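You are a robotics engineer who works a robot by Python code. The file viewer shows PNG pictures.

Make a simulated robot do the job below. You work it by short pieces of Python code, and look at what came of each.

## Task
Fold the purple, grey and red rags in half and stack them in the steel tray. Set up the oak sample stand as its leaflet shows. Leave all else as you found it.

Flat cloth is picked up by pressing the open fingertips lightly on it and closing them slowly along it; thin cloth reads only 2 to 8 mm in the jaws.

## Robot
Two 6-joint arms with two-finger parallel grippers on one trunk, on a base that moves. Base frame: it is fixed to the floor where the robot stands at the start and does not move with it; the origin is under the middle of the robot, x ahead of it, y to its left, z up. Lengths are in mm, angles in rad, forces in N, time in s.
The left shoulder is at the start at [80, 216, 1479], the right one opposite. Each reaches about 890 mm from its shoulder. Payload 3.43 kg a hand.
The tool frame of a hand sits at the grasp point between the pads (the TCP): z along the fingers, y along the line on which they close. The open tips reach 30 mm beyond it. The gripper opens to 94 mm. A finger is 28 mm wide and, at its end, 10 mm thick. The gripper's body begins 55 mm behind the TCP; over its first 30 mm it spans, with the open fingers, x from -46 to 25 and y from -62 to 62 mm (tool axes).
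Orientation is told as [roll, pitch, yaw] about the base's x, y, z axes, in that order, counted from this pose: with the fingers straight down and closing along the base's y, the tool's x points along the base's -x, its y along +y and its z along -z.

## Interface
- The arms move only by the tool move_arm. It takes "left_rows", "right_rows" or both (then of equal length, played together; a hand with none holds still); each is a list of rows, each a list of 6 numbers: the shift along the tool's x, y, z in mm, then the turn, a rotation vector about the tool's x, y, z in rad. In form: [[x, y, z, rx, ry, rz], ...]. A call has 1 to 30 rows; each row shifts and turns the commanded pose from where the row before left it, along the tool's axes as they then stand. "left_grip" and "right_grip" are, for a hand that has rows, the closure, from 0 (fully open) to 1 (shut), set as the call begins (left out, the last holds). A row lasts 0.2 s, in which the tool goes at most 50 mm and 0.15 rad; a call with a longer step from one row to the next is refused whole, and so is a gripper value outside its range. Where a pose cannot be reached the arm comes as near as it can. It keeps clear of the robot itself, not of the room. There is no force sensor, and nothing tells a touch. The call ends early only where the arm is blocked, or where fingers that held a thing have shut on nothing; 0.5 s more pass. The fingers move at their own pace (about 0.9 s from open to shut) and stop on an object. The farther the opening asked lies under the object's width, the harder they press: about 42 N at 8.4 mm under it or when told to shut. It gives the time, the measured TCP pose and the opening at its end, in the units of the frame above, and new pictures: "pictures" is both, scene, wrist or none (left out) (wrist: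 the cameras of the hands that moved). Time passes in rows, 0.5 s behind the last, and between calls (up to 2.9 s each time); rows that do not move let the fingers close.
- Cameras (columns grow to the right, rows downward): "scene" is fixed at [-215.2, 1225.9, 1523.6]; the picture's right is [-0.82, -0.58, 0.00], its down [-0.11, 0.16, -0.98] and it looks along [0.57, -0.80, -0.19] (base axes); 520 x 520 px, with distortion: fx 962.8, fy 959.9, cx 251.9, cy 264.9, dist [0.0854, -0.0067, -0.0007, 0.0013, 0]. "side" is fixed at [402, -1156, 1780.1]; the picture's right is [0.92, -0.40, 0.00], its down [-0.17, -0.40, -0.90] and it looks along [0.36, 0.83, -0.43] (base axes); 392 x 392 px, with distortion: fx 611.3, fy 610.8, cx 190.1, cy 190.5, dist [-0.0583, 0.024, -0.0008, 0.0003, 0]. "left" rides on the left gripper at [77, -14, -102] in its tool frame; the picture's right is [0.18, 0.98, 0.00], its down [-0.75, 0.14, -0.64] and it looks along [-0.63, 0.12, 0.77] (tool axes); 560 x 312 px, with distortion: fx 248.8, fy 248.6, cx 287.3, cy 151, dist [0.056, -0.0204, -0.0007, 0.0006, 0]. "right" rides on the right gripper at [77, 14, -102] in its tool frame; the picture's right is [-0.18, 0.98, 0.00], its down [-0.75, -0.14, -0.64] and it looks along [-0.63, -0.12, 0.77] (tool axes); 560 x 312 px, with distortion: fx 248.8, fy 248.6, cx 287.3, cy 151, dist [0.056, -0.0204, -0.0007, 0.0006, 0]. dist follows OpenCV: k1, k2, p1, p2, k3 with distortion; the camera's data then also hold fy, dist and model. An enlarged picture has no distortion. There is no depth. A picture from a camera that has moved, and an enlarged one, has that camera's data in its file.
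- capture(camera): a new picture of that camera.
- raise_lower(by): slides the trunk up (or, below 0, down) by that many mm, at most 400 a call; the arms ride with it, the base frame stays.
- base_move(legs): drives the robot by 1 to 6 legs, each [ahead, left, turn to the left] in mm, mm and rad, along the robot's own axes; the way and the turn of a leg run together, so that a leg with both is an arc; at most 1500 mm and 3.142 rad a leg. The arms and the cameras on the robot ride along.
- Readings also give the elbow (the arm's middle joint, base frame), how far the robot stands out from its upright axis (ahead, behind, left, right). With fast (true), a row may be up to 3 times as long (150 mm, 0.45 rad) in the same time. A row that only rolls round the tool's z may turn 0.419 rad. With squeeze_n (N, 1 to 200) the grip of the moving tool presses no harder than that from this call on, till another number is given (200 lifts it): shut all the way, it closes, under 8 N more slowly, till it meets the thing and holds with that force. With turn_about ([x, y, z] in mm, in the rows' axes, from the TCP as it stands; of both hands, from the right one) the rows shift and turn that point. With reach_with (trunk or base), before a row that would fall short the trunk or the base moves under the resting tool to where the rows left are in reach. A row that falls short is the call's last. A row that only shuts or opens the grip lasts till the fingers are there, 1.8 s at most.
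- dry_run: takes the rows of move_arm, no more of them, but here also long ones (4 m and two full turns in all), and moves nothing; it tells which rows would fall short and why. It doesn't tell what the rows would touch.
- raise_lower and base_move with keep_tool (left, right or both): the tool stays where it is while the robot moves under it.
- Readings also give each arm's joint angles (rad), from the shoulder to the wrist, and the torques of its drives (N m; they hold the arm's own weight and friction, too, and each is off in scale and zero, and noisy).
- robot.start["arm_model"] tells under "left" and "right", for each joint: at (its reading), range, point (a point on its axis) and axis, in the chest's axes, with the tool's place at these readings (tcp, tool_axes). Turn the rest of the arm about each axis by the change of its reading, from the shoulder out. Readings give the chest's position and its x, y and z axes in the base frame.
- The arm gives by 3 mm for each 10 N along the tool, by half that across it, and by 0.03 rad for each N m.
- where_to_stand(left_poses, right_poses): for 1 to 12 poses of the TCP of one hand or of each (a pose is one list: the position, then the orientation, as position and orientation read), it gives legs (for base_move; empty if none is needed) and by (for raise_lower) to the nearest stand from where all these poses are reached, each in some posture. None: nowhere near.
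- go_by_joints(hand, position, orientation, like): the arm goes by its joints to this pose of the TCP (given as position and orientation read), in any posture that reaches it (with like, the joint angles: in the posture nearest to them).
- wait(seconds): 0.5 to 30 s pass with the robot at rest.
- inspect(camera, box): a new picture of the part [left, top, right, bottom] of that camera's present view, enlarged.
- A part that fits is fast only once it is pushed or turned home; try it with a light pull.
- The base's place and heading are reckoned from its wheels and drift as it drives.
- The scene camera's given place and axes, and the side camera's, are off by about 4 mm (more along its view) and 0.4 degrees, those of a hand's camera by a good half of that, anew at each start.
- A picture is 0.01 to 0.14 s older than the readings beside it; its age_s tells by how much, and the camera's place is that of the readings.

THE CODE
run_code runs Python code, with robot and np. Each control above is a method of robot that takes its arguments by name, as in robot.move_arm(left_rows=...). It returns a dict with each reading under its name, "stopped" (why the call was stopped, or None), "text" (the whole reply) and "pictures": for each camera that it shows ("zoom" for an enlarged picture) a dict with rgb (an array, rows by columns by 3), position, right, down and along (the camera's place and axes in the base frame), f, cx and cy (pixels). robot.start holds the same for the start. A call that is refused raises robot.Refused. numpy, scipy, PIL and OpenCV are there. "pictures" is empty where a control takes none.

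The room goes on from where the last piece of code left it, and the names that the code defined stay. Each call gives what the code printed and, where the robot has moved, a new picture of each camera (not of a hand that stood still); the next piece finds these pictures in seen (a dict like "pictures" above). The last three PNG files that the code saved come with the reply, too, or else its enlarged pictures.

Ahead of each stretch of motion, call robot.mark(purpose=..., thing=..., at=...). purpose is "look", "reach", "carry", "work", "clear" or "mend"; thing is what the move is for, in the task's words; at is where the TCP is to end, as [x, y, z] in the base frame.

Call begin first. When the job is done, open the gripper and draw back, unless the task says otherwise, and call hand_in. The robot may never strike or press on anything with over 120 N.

Request:
begin()

```text
The code runs in /workdir/runs/start0.
clock: 0.0
left_position: [506.7, 98.5, 1025.7]
left_orientation: [0.0, 0.0, 0.0]
left_finger_gap: 94.1
left_joint angles: [-0.267, 0.279, 0.0, 1.693, 0.0, -1.974, 0.267]
left_joint torques: [-0.32, 12.84, -0.47, 8.98, -0.06, -0.07, -0.06]
left_elbow: [211.0, 180.0, 1141.0]
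right_position: [486.7, -362.3, 1025.5]
right_orientation: [-0.002, 0.0, -0.002]
right_finger_gap: 94.1
right_joint angles: [0.346, 0.253, 0.0, 1.731, -0.002, -1.984, -0.344]
right_joint torques: [-0.23, 13.72, 1.03, 6.22, 0.02, -0.05, -0.06]
right_elbow: [199.0, -258.0, 1137.0]
trunk travel left (down, up): [-810.0, 30.0]
robot x, y, heading: [-0.5, -1.3, -0.0]
stands out: [560.0, 330.0, 300.0, 420.0]
chest position: [0.3, -0.1, 1478.6]
chest axes: [[1.0, 0.0, -0.0002], [0.0, 1.0, 0.0001], [0.0002, -0.0001, 1.0]]
at 0 s; pictures: scene, right, left, side
```

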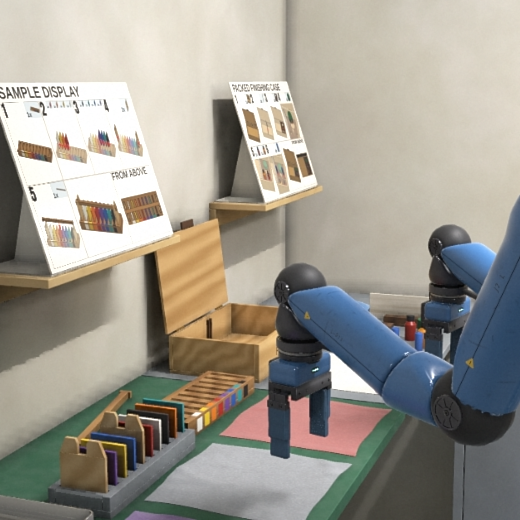

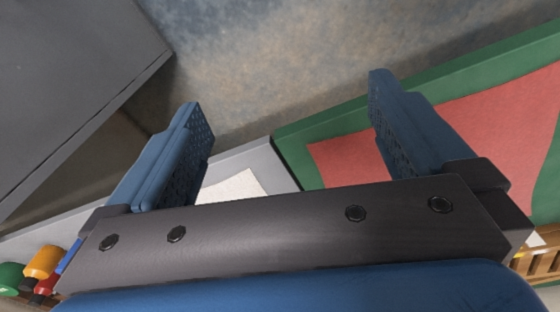

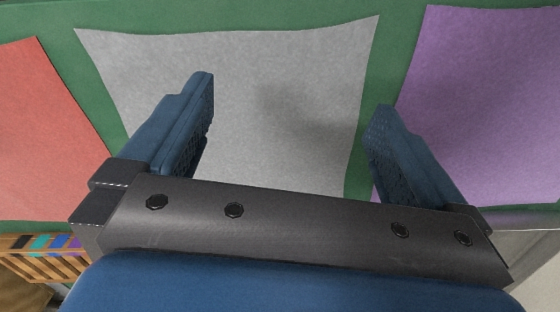

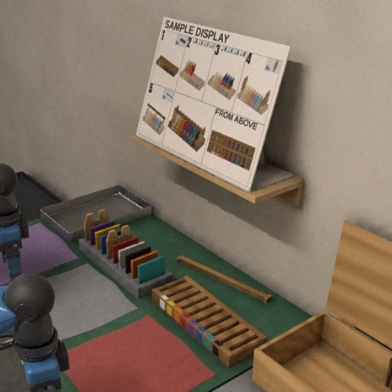

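```python
from PIL import Image
import json
def save(p,name,scale=1):
    im=Image.fromarray(p['rgb'])
    if scale!=1: im=im.resize((int(im.width*scale),int(im.height*scale)),Image.LANCZOS)
    im.save(name)
print(robot.start.keys())
print(robot.start['arm_model'])
for k,v in robot.start['pictures'].items():
    print(k,{a:b for a,b in v.items() if a!='rgb'})
r=robot.inspect(camera='scene',box=[0,70,200,280]);z=r['pictures']['zoom'];print({a:b for a,b in z.items() if a!='rgb'},z['rgb'].shape);save(z,'a.png')
r=robot.inspect(camera='side',box=[130,10,300,200]);z=r['pictures']['zoom'];save(z,'b.png')
r=robot.inspect(camera='side',box=[30,170,290,380]);z=r['pictures']['zoom'];save(z,'c.png')
```

```text
dict_keys(['stopped', 'text', 'clock', 'left_position', 'left_orientation', 'left_finger_gap', 'left_joint angles', 'left_joint torques', 'left_elbow', 'right_position', 'right_orientation', 'right_finger_gap', 'right_joint angles', 'right_joint torques', 'right_elbow', 'trunk travel left (down, up)', 'robot x, y, heading', 'stands out', 'chest position', 'chest axes', 'pictures', 'arm_model'])
{'left': {'at': [-0.26791, 0.27978, 0.0, 1.69367, 0.0, -1.97344, 0.26756], 'range': [[-1.8675, 1.8675], [-1.15192, 2.16421], [0.0, 0.0], [0.03491, 2.56563], [-2.86234, 2.86234], [-2.00713, 2.00713], [-3.00197, 3.00197]], 'point': [[79.7, 215.7, 102.1], [79.7, 215.7, 0.2], [108.6, 207.8, -104.3], [210.5, 179.8, -337.9], [314.7, 151.2, -332.1], [506.3, 98.6, -247.4], [506.3, 98.6, -317.4]], 'axis': [[-0.0002, 0.0001, 1.0], [-0.2647, -0.9643, 0.0], [0.0, 0.0, 0.0], [-0.2647, -0.9643, 0.0], [-0.8871, 0.2435, -0.392], [-0.2647, -0.9643, 0.0001], [-0.0001, 0.0001, 1.0]], 'slides': [False, False, False, False, False, False, False], 'tcp': [506.3, 98.6, -452.4], 'tool_axes': [[-1.0, 0.0003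, -0.0001], [0.0003, 1.0, -0.0001], [0.0001, -0.0001, -1.0]]}, 'right': {'at': [0.34558, 0.25237, 0.0, 1.73206, -0.00122, -1.98409, -0.34418], 'range': [[-1.8675, 1.8675], [-1.15192, 2.16421], [0.0, 0.0], [0.03491, 2.56563], [-2.86234, 2.86234], [-2.00713, 2.00713], [-3.00197, 3.00197]], 'point': [[79.7, -215.5, 102.1], [79.7, -215.5, 0.2], [105.2, -224.8, -105.0], [198.6, -258.4, -341.5], [300.1, -294.9, -334.5], [486.2, -361.9, -247.6], [486.2, -362.0, -317.6]], 'axis': [[0.0002, -0.0001, -1.0], [-0.3388, -0.9409, 0.0], [0.0, 0.0, 0.0], [-0.3388, -0.9409, 0.0], [0.8614, -0.3102, 0.4021], [-0.3393, -0.9407, 0.0011], [0.0002, -0.0012, -1.0]], 'slides': [False, False, False, False, False, False, False], 'tcp': [486.2, -362.2, -452.6], 'tool_axes': [[-1.0, 0.002, -0.0002], [0.002, 1.0, -0.0012], [0.0002, -0.0012, -1.0]]}}
scene {'position': array([-215.2, 1225.9, 1523.6]), 'right': array([-0.8167, -0.5771,  0.    ]), 'down': array([-0.1098,  0.1554, -0.9817]), 'along': array([ 0.5665, -0.8018, -0.1903]), 'f': 962.8, 'cx': 251.9, 'cy': 264.9, 'fy': 959.9, 'dist': array([ 0.0854, -0.0067, -0.0007,  0.0013,  0.    ]), 'model': 'radial', 'age_s': 0.079}
right {'position': array([ 409.7, -346.6, 1127.8]), 'right': array([ 1.874e-01,  9.822e-01, -5.000e-04]), 'down': array([ 0.7529, -0.1434,  0.6424]), 'along': array([ 0.6309, -0.1208, -0.7664]), 'f': 248.8, 'cx': 287.3, 'cy': 151.0, 'fy': 248.6, 'dist': array([ 0.056 , -0.0204, -0.0007,  0.0006,  0.    ]), 'model': 'radial', 'age_s': 0.052}
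left {'position': array([ 430.2,   84.2, 1127.2]), 'right': array([-1.827e-01,  9.832e-01,  4.000e-04]), 'down': array([0.7536, 0.1397, 0.6423]), 'along': array([ 0.6314,  0.1176, -0.7665]), 'f': 248.8, 'cx': 287.3, 'cy': 151.0, 'fy': 248.6, 'dist': array([ 0.056 , -0.0204, -0.0007,  0.0006,  0.    ]), 'model': 'radial', 'age_s': 0.051}
side {'position': array([  402. , -1156. ,  1780.1]), 'right': array([ 0.9155, -0.4022,  0.    ]), 'down': array([-0.1738, -0.3956, -0.9018]), 'along': array([ 0.3628,  0.8257, -0.4321]), 'f': 611.3, 'cx': 190.1, 'cy': 190.5, 'fy': 610.8, 'dist': array([-0.0583,  0.024 , -0.0008,  0.0003,  0.    ]), 'model': 'radial', 'age_s': 0.089}
{'position': array([-215.2, 1225.9, 1523.6]), 'right': array([-0.8167, -0.5771,  0.    ]), 'down': array([-0.1098,  0.1554, -0.9817]), 'along': array([ 0.5665, -0.8018, -0.1903]), 'f': 2385.9, 'cx': 634.7, 'cy': 482.3, 'age_s': 0.079} (520, 520, 3)
at 0 s; pictures: a.png, b.png, c.png
```

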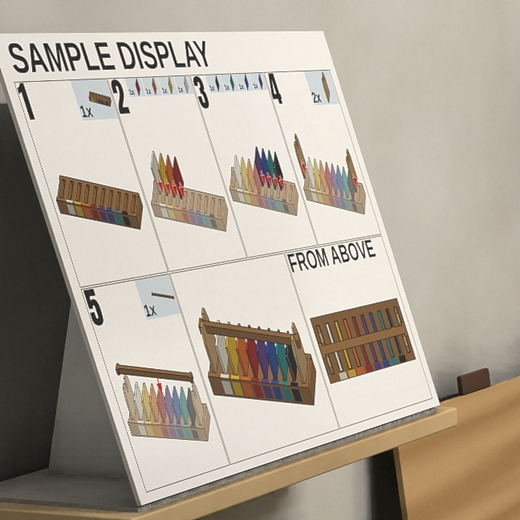

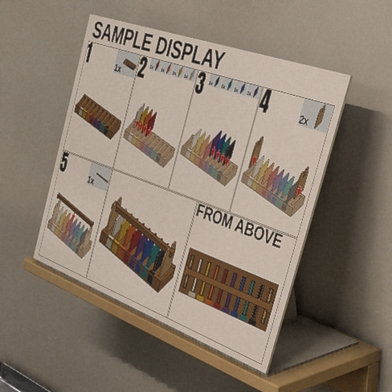

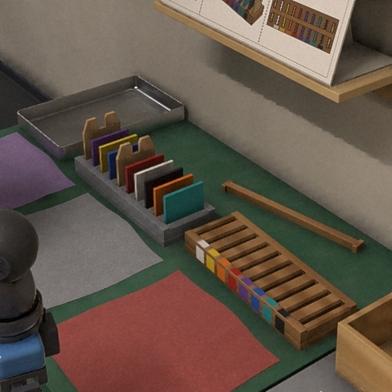

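```python
def zoom(cam,box,name=None,scale=2):
    r=robot.inspect(camera=cam,box=box);z=r['pictures']['zoom']
    if name: save(z,name,scale)
    return z
zoom('scene',[35,90,115,170],'a.png')
zoom('scene',[85,90,165,170],'b.png')
zoom('scene',[70,160,170,260],'c.png')
```

```text
at 0 s; pictures: a.png, b.png, c.png
```

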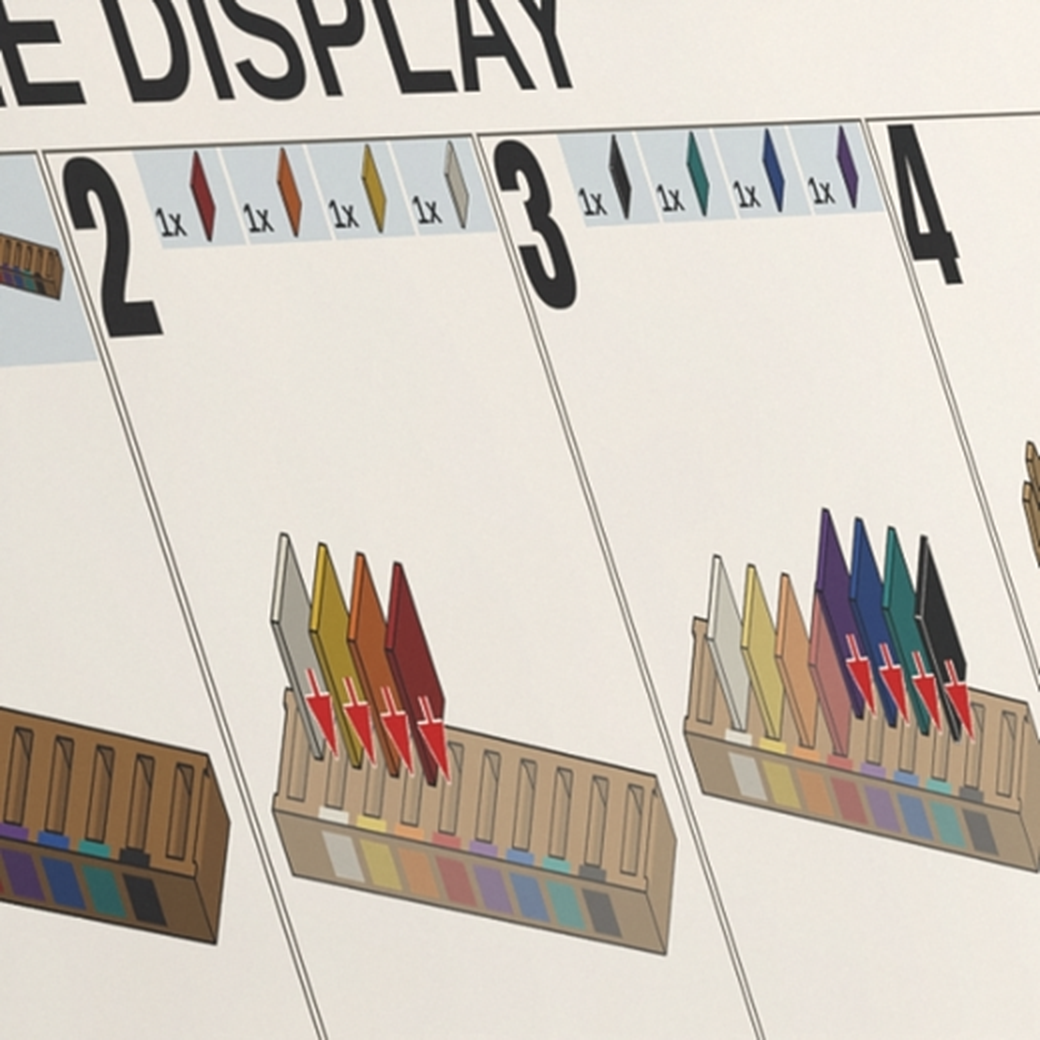

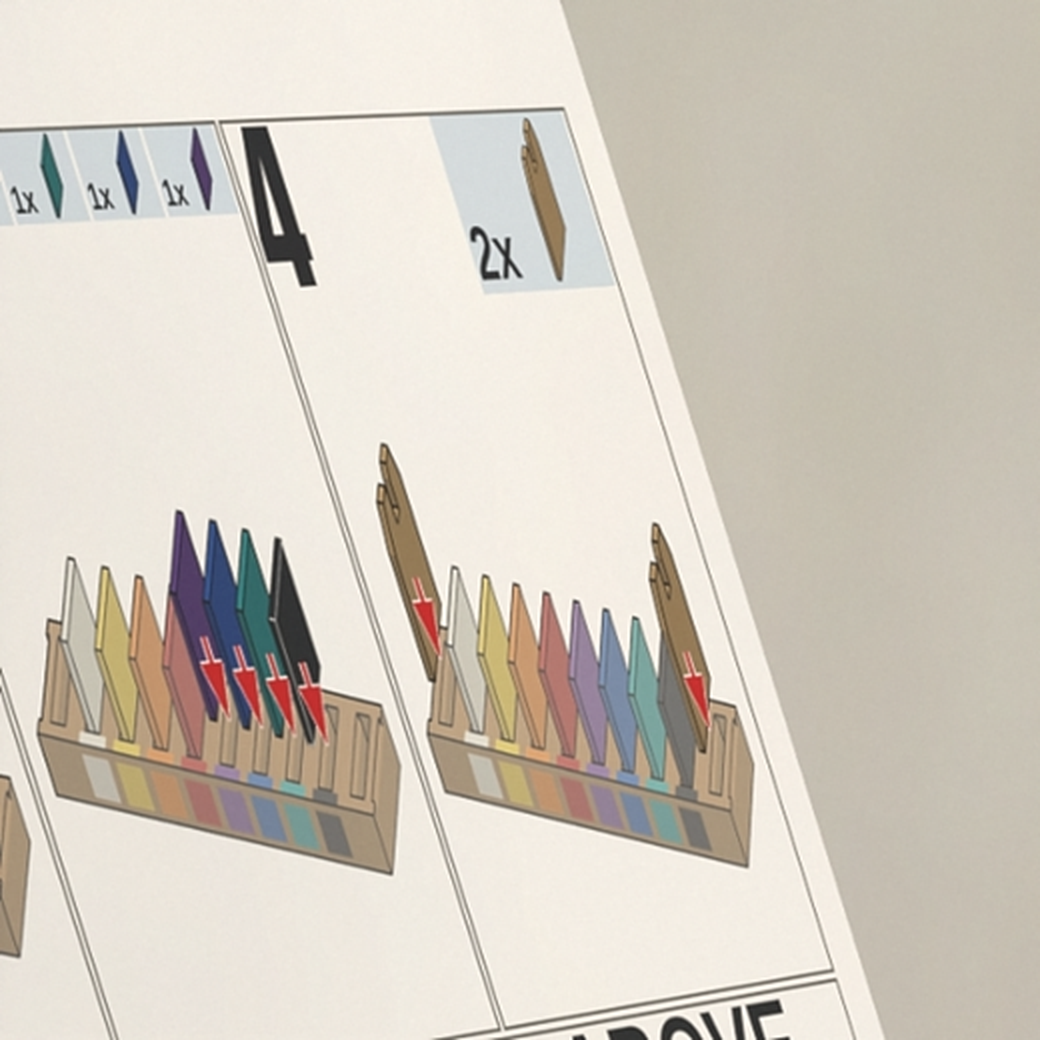

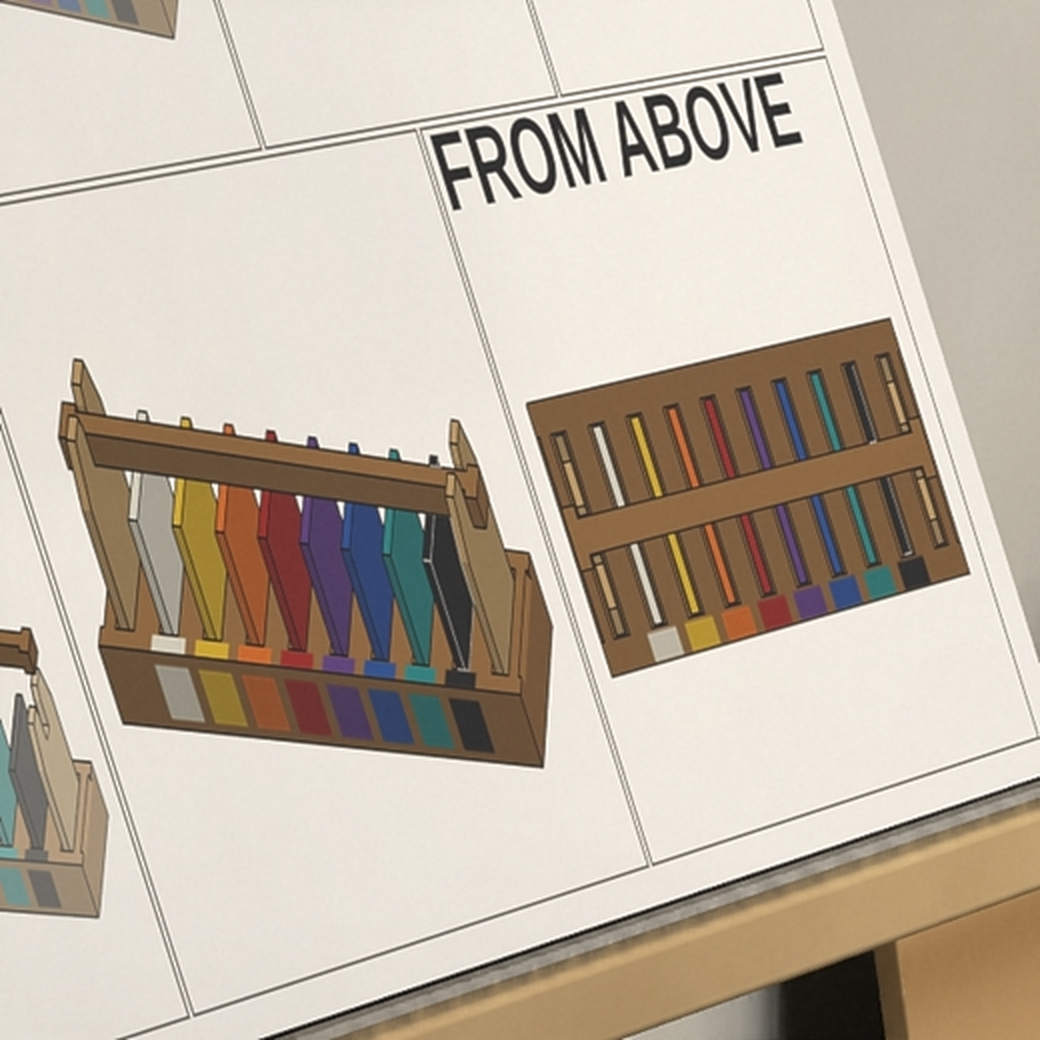

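```python
zoom('scene',[20,175,100,255],'a.png')
zoom('side',[195,100,265,170],'b.png')
zoom('side',[140,85,215,160],'c.png')
```

```text
at 0 s; pictures: a.png, b.png, c.png
```

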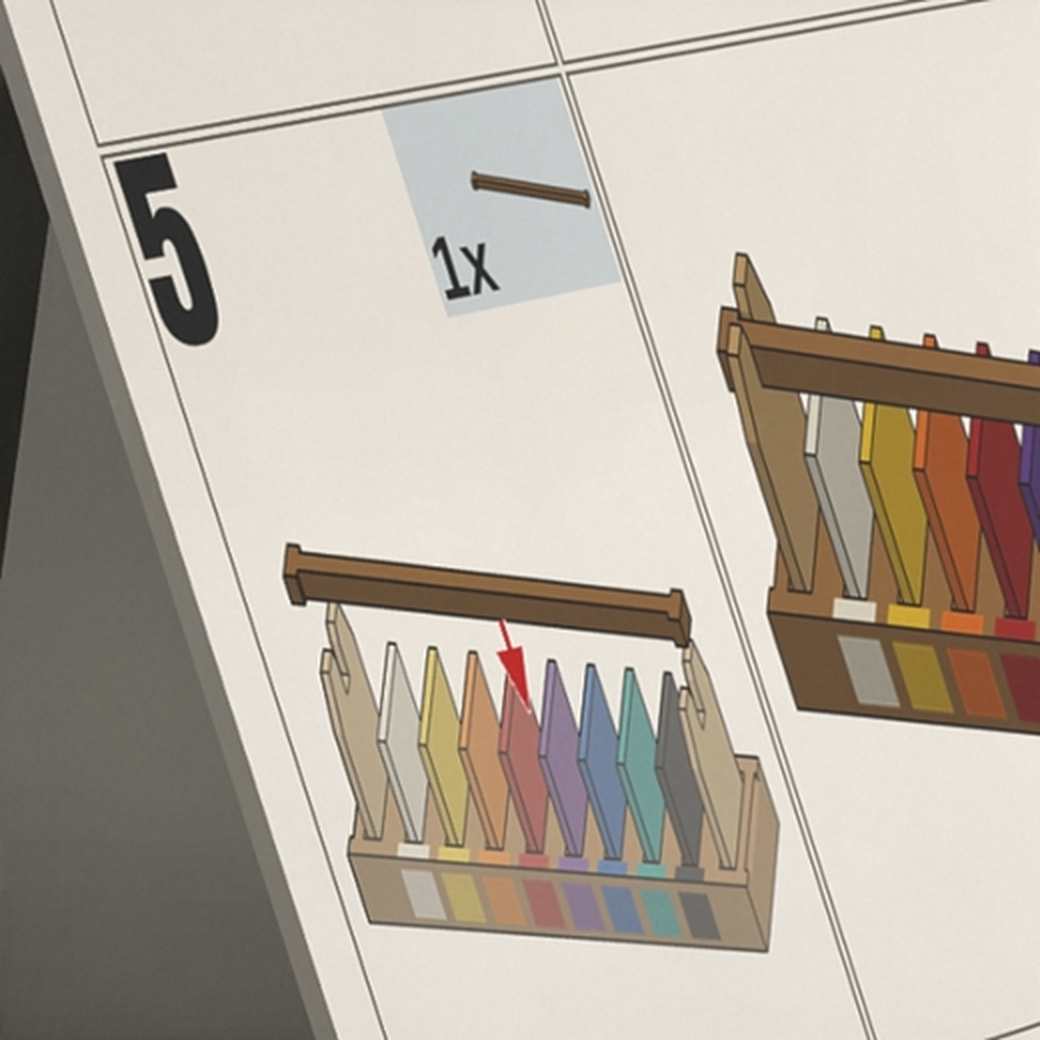

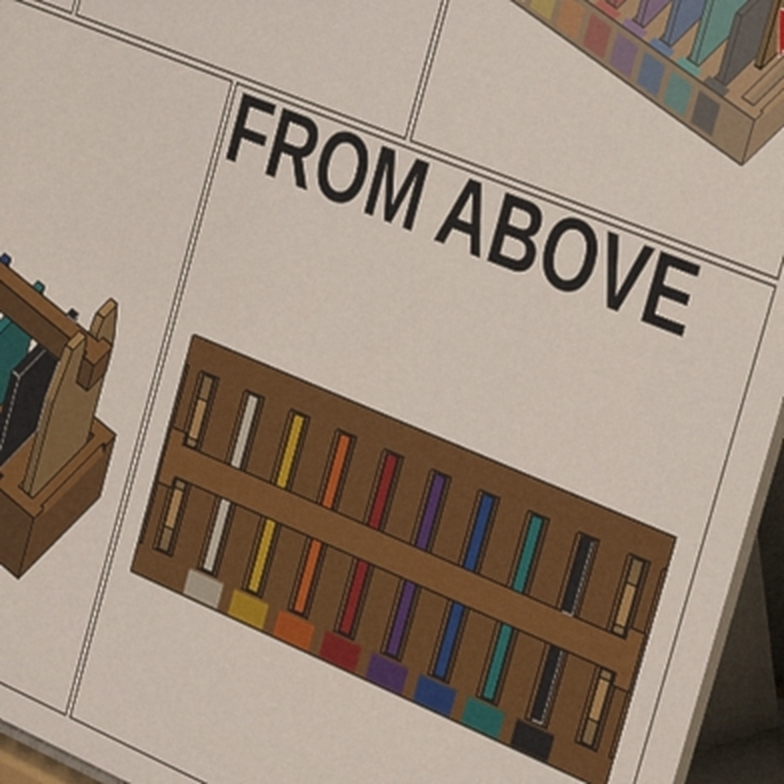

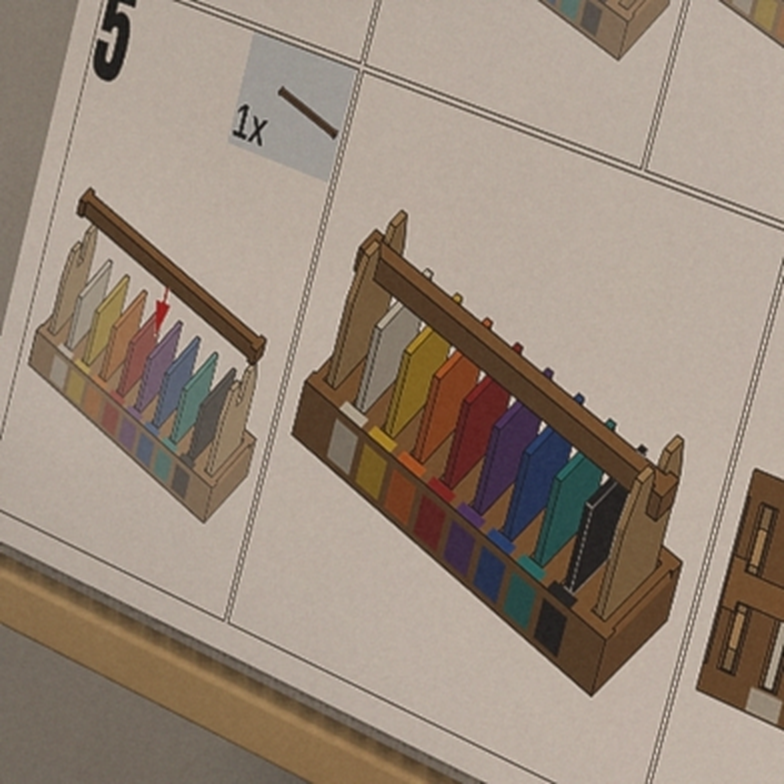

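```python
zoom('side',[75,200,175,300],'a.png')
zoom('side',[145,245,280,380],'b.png')
zoom('scene',[40,370,200,520],'c.png')
```

```text
at 0 s; pictures: a.png, b.png, c.png
```

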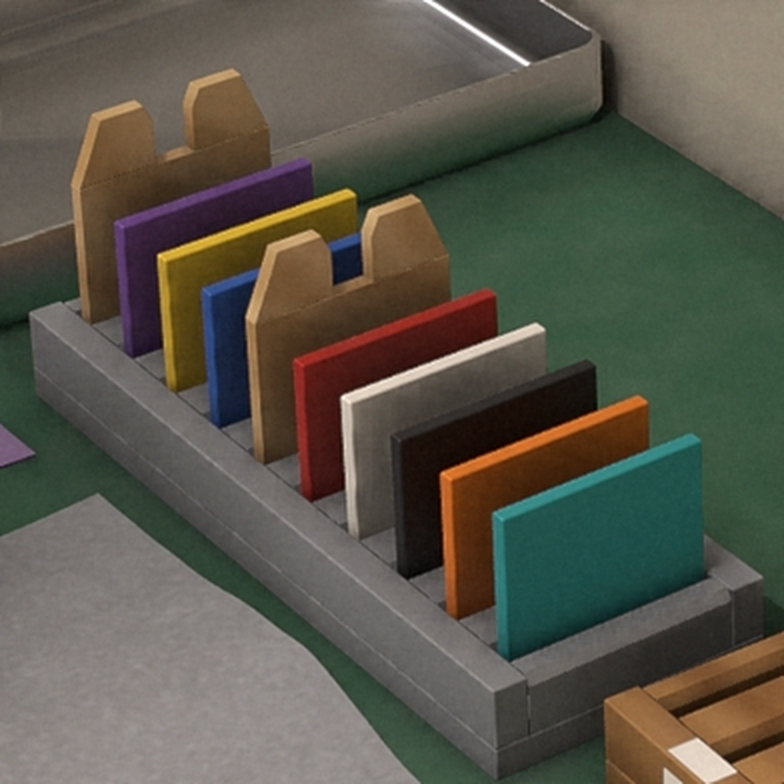

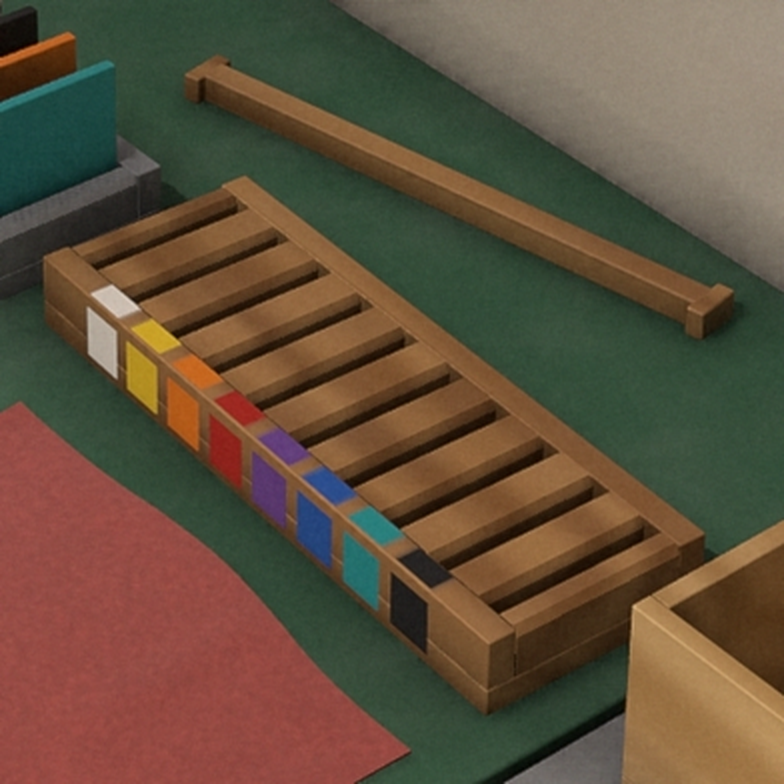

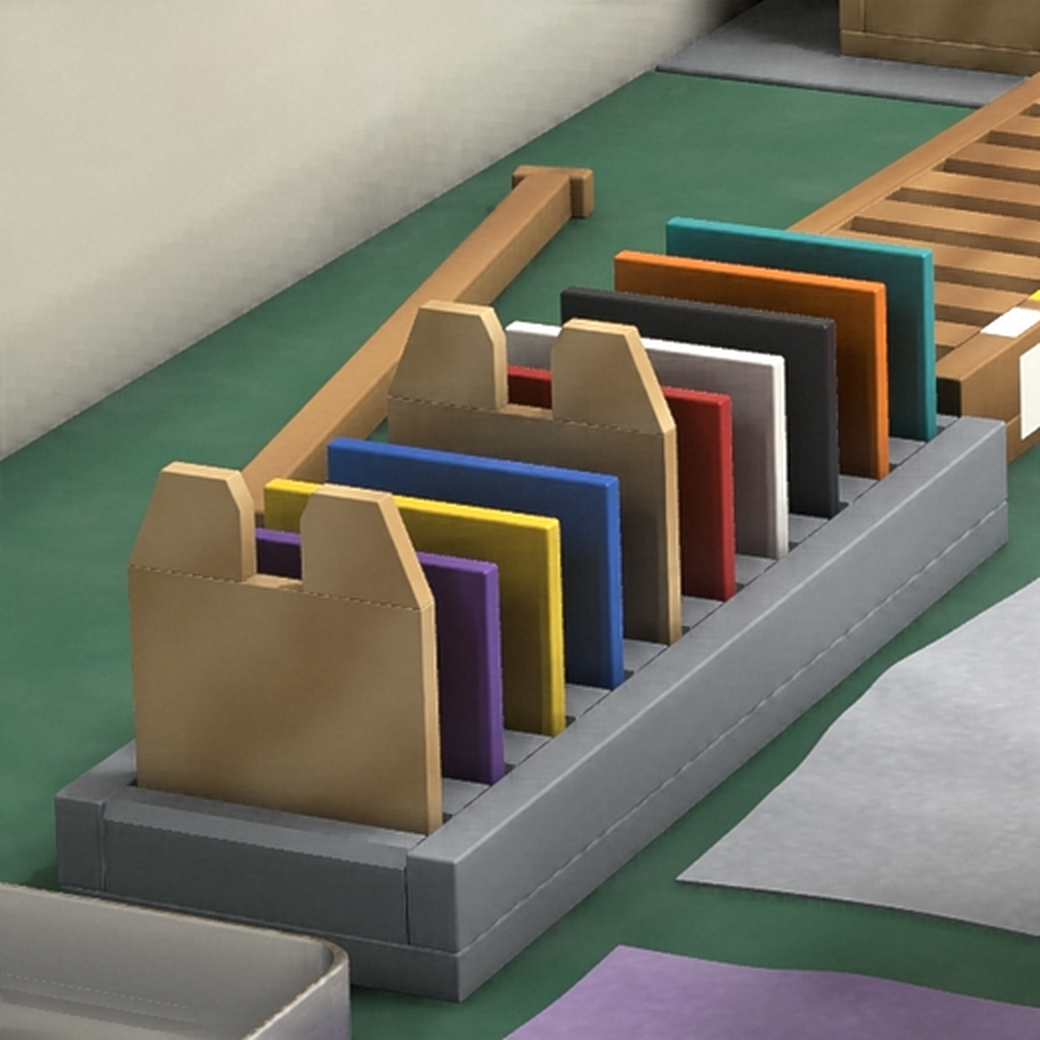

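```python
import cv2
from scipy.spatial.transform import Rotation as Rot
np.set_printoptions(precision=1,suppress=True,linewidth=160)
def Kd(p):
    K=np.array([[p['f'],0,p['cx']],[0,p.get('fy',p['f']),p['cy']],[0,0,1.]])
    d=np.array(p.get('dist',np.zeros(5)),float) if p.get('dist') is not None else np.zeros(5)
    return K,d
def Rc(p): 
    M=np.array([p['right'],p['down'],p['along']],float).T
    U,S,Vt=np.linalg.svd(M); return U@Vt
def ray(p,u,v):
    K,d=Kd(p)
    n=cv2.undistortPoints(np.array([[[u,v]]],float),K,d).ravel()
    w=Rc(p)@np.array([n[0],n[1],1]); return np.array(p['position'],float),w/np.linalg.norm(w)
def onz(p,u,v,z):
    o,w=ray(p,u,v); return o+w*(z-o[2])/w[2]
def proj(p,X):
    X=np.atleast_2d(np.array(X,float)); K,d=Kd(p)
    c=(X-p['position'])@Rc(p)
    uv,_=cv2.projectPoints(c,np.zeros(3),np.zeros(3),K,d); return uv.reshape(-1,2)
def tri(*obs):
    A=np.zeros((3,3));b=np.zeros(3);rs=[]
    for p,u,v in obs:
        o,w=ray(p,u,v);M=np.eye(3)-np.outer(w,w);A+=M;b+=M@o;rs.append((o,M))
    X=np.linalg.solve(A,b); return X,[round(float(np.linalg.norm(M@(X-o))),1) for o,M in rs]
def us(u,s=2): return (u+0.5)/s-0.5
S0=robot.start['pictures']
ZA=zoom('side',[0,180,170,350],'a.png',2.5)
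ZB=zoom('scene',[110,360,410,520],'b.png')
print(ZB['rgb'].shape)
save(S0['left'],'c.png',2)
```

```text
(520, 520, 3)
at 0 s; pictures: a.png, b.png, c.png
```

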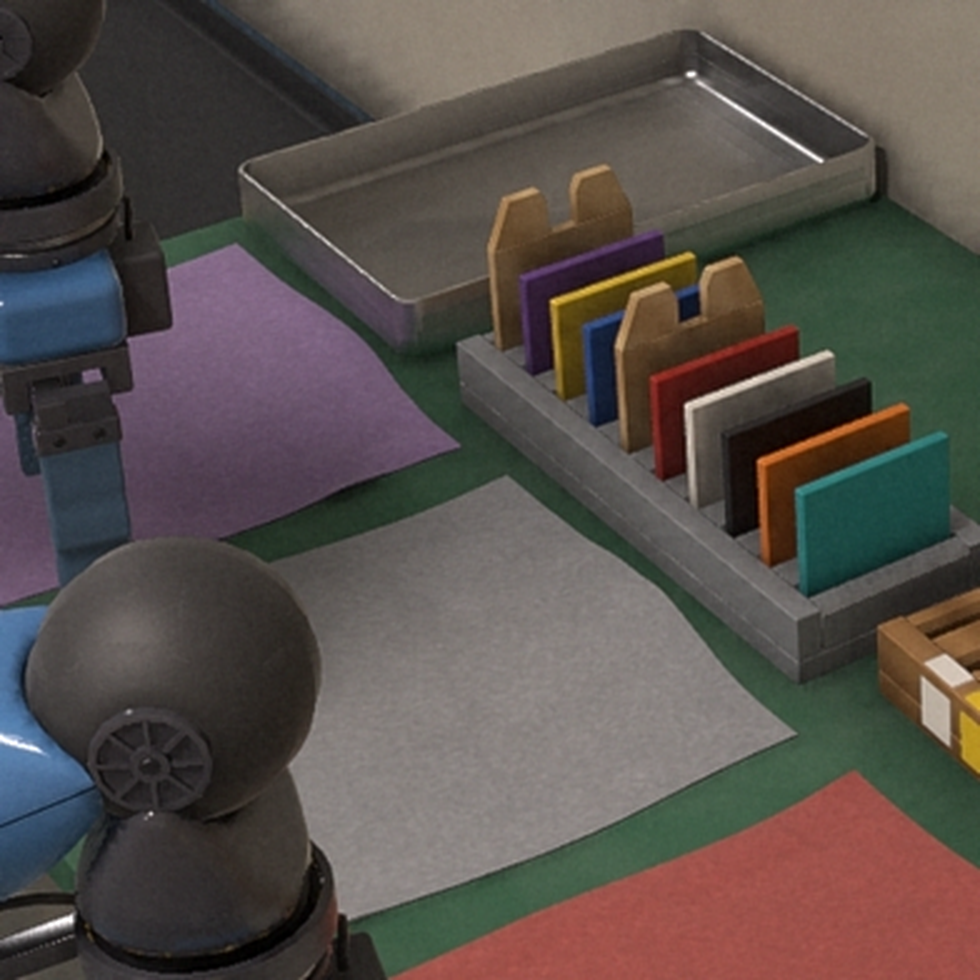

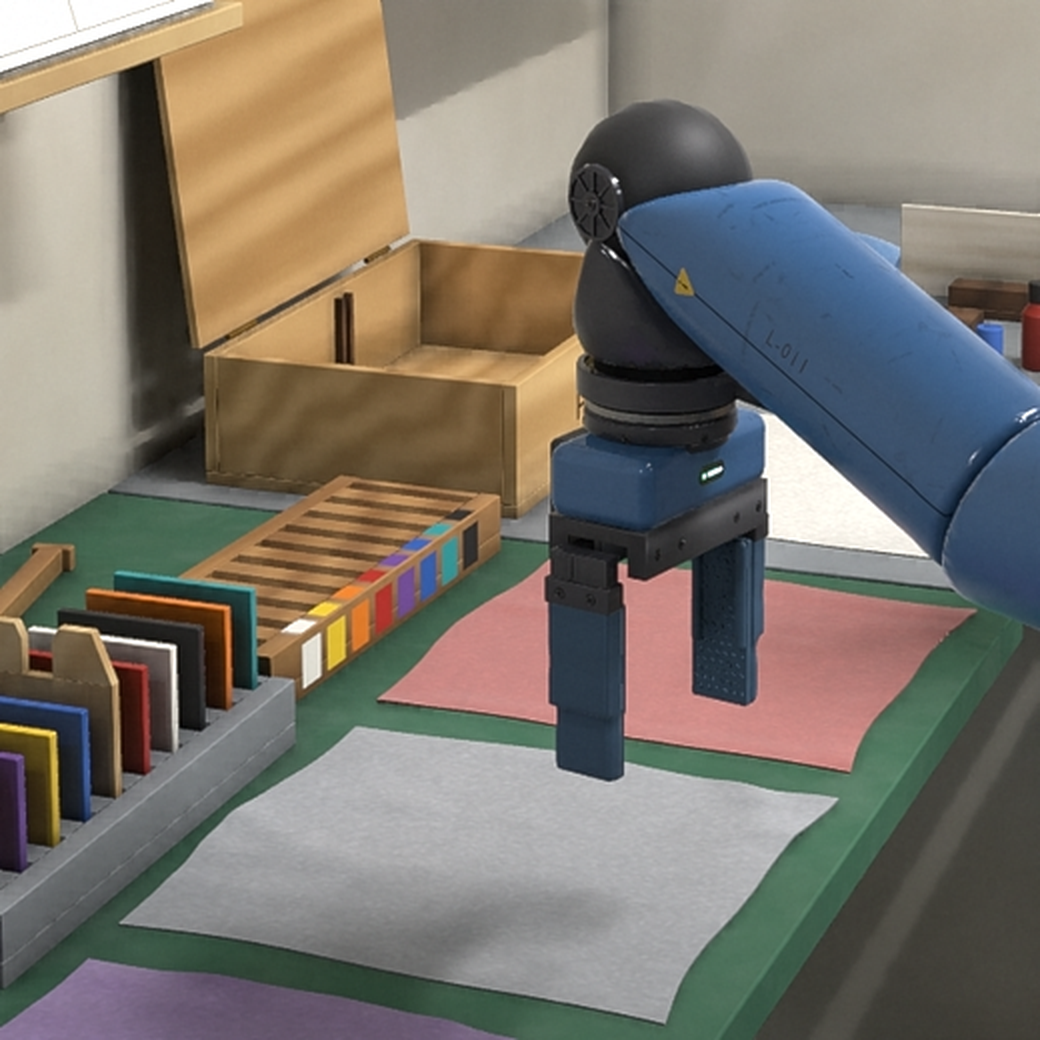

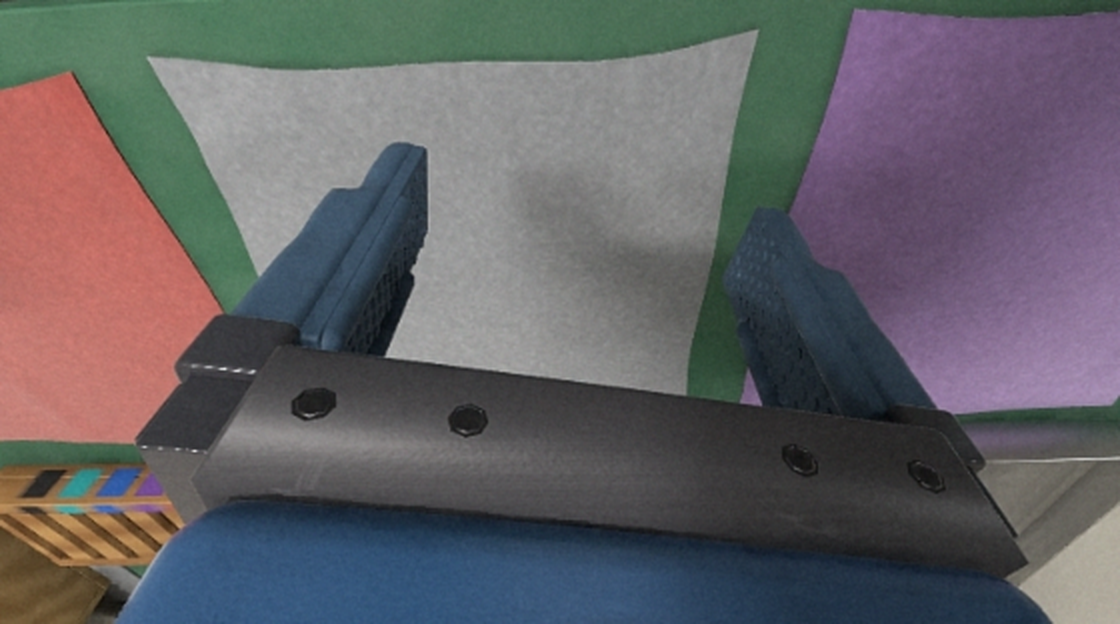

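```python
L0=S0['left'];R0=S0['right']
def A(u,v): return (ZA,us(u,2.5),us(v,2.5))
def B(u,v): return (ZB,us(u),us(v))
def Lw(u,v): return (L0,us(u),us(v))
for n,o in dict(gNL=[B(665,1022),Lw(757,30)],gNR=[B(838,799),Lw(147,57)],gFL=[B(120,923),A(507,476)],gFR=[B(355,727),A(796,735)],
  rNL=[B(851,771),Lw(72,71)],rFL=[B(377,701),A(856,771)],pFR=[B(89,960),A(459,445)],pFL=[A(236,243),Lw(1113,405)],rNR=[B(978,610),(R0,306,144)]).items():
    print(n,*tri(*o))
ZL=zoom('left',[380,0,560,312],'a.png',2);print(ZL['rgb'].shape)
ZC=zoom('side',[40,290,260,392],'b.png',2.5)
save(R0,'c.png',2)
```

```text
gNL [458.  160.7 904.8] [5.0, 5.0]
gNR [513.6 -77.9 904.2] [5.4, 5.4]
gFL [702.3 212.8 903.9] [4.5, 4.5]
gFR [759.5 -28.2 903.3] [4.6, 4.6]
rNL [ 524.7 -109.4  904.8] [5.8, 5.8]
rFL [772.7 -62.7 903.9] [5.5, 5.5]
pFR [688.6 248.  904. ] [4.5, 4.5]
pFL [634.8 488.7 907.3] [0.8, 0.8]
rNR [ 581.9 -359.3  904.9] [4.0, 4.0]
(312, 560, 3)
at 0 s; pictures: a.png, b.png, c.png
```

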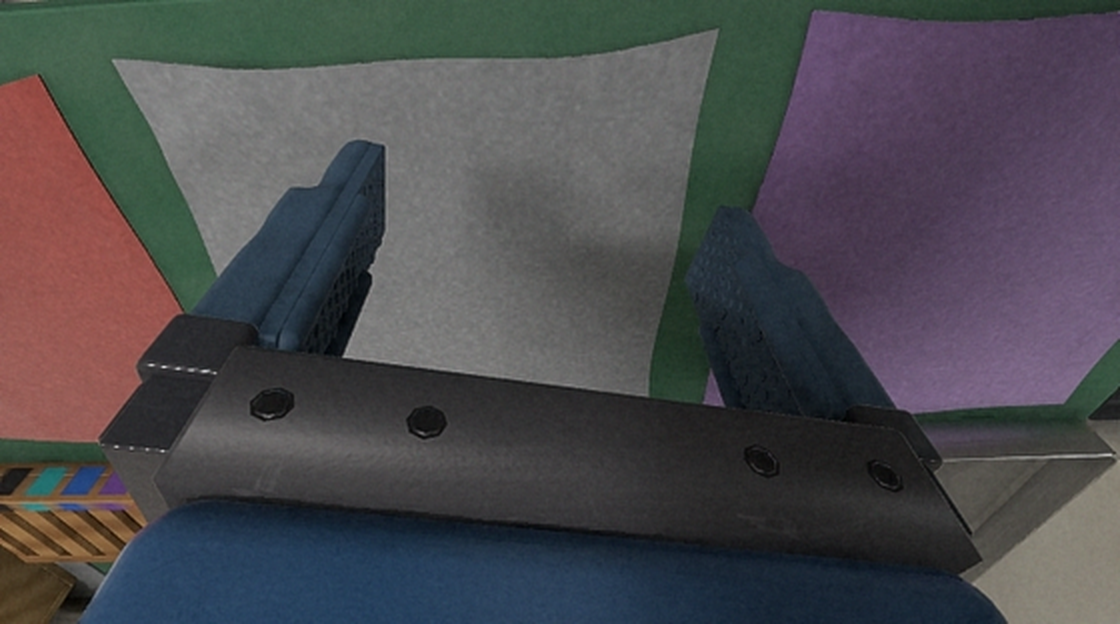

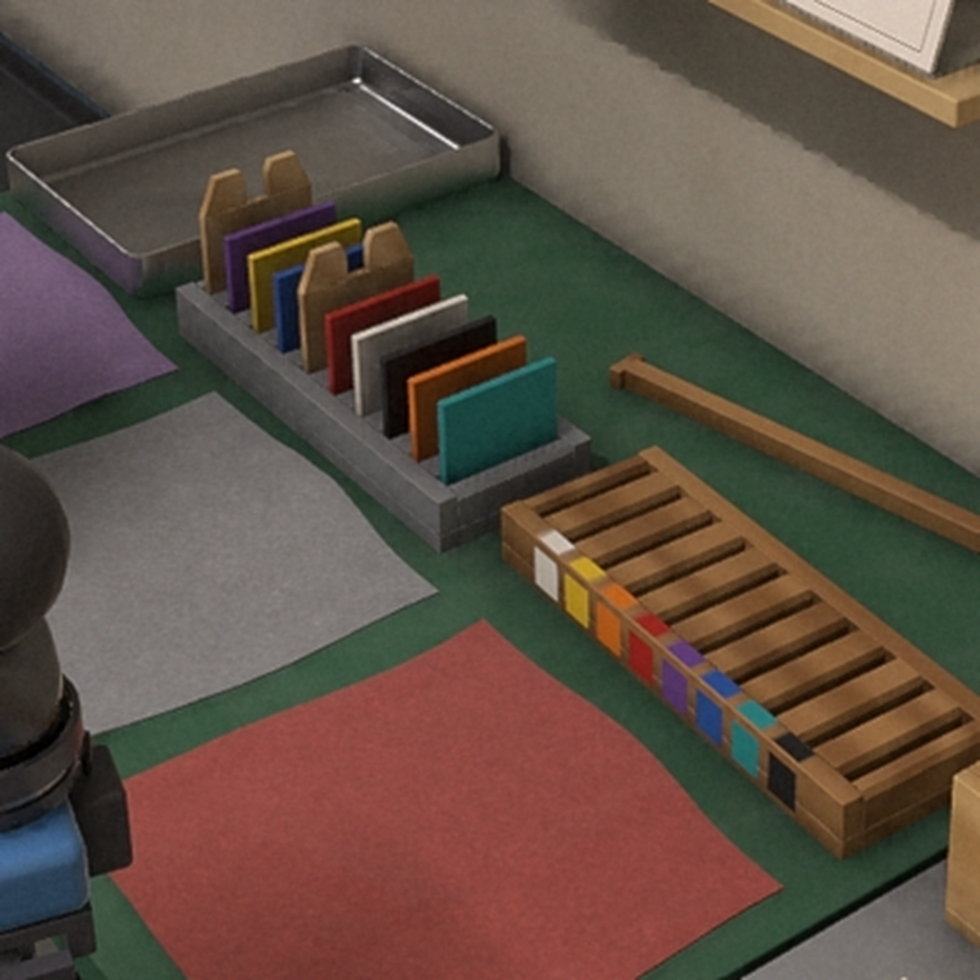

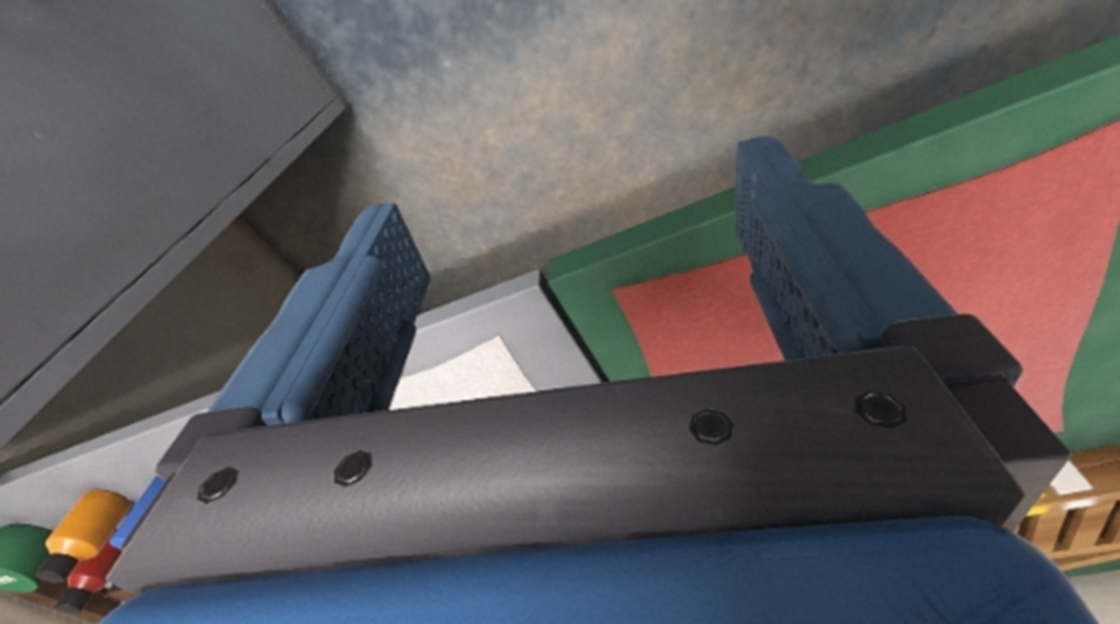

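```python
def C(u,v): return (ZC,us(u,2.5),us(v,2.5))
SD=S0['side'];SC=S0['scene']
Z=904
for n,o,z in [('trayNL rim',A(240,168),935),('trayNR rim',A(408,303),935),('trayFL rim',A(695,29),935),('trayFR rim',A(878,140),935),('trayNR bot',A(408,353),Z),('trayFR bot',A(876,198),Z),
 ('rFR',C(783,886),Z),('rack NR bot',C(443,553),Z),('rack NL bot',A(460,403),Z),('stand NR bot',C(843,858),Z),('stand NL bot',C(502,561),Z),('wall',C(510,180),Z),('wall2',C(975,475),Z),('bench corner',(R0,275,139),Z),('bench edge',B(760,930),Z),('benchedge2',B(1005,625),Z),('pNR',Lw(854,9),Z),('pFL',A(236,243),Z)]:
    print(n,onz(*o,z))
print('shelf',tri((SD,254,199),(SC,179,237)))
print('shelf back',tri((SD,304,181),(SC,179,237)))
Z1=zoom('side',[120,0,320,220],'a.png',2.5)
Z2=zoom('scene',[0,170,200,370],'b.png',2)
Z3=zoom('scene',[0,420,100,520],'c.png',2)
```

```text
trayNL rim [645.9 520.1 935. ]
trayNR rim [692.6 342.5 935. ]
trayFL rim [918.7 589.1 935. ]
trayFR rim [965.3 415.4 935. ]
trayNR bot [691.3 348.1 904. ]
trayFR bot [960.8 408.9 904. ]
rFR [ 835.3 -299.4  904. ]
rack NR bot [778.    8.2 904. ]
rack NL bot [702.9 291.1 904. ]
stand NR bot [ 869.1 -294.   904. ]
stand NL bot [804.9 -11.7 904. ]
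wall [965.4 401.5 904. ]
wall2 [1081.8  -43.1  904. ]
bench corner [ 574.  -392.2  904. ]
bench edge [465.8  63.4 904. ]
benchedge2 [ 553.7 -342.6  904. ]
pNR [449.8 196.9 904. ]
pFL [635.9 496.5 904. ]
shelf (array([ 964. , -194.4, 1226.1]), [4.6, 4.6])
shelf back (array([1030.9, -251.6, 1242.7]), [38.6, 38.6])
at 0 s; pictures: a.png, b.png, c.png
```

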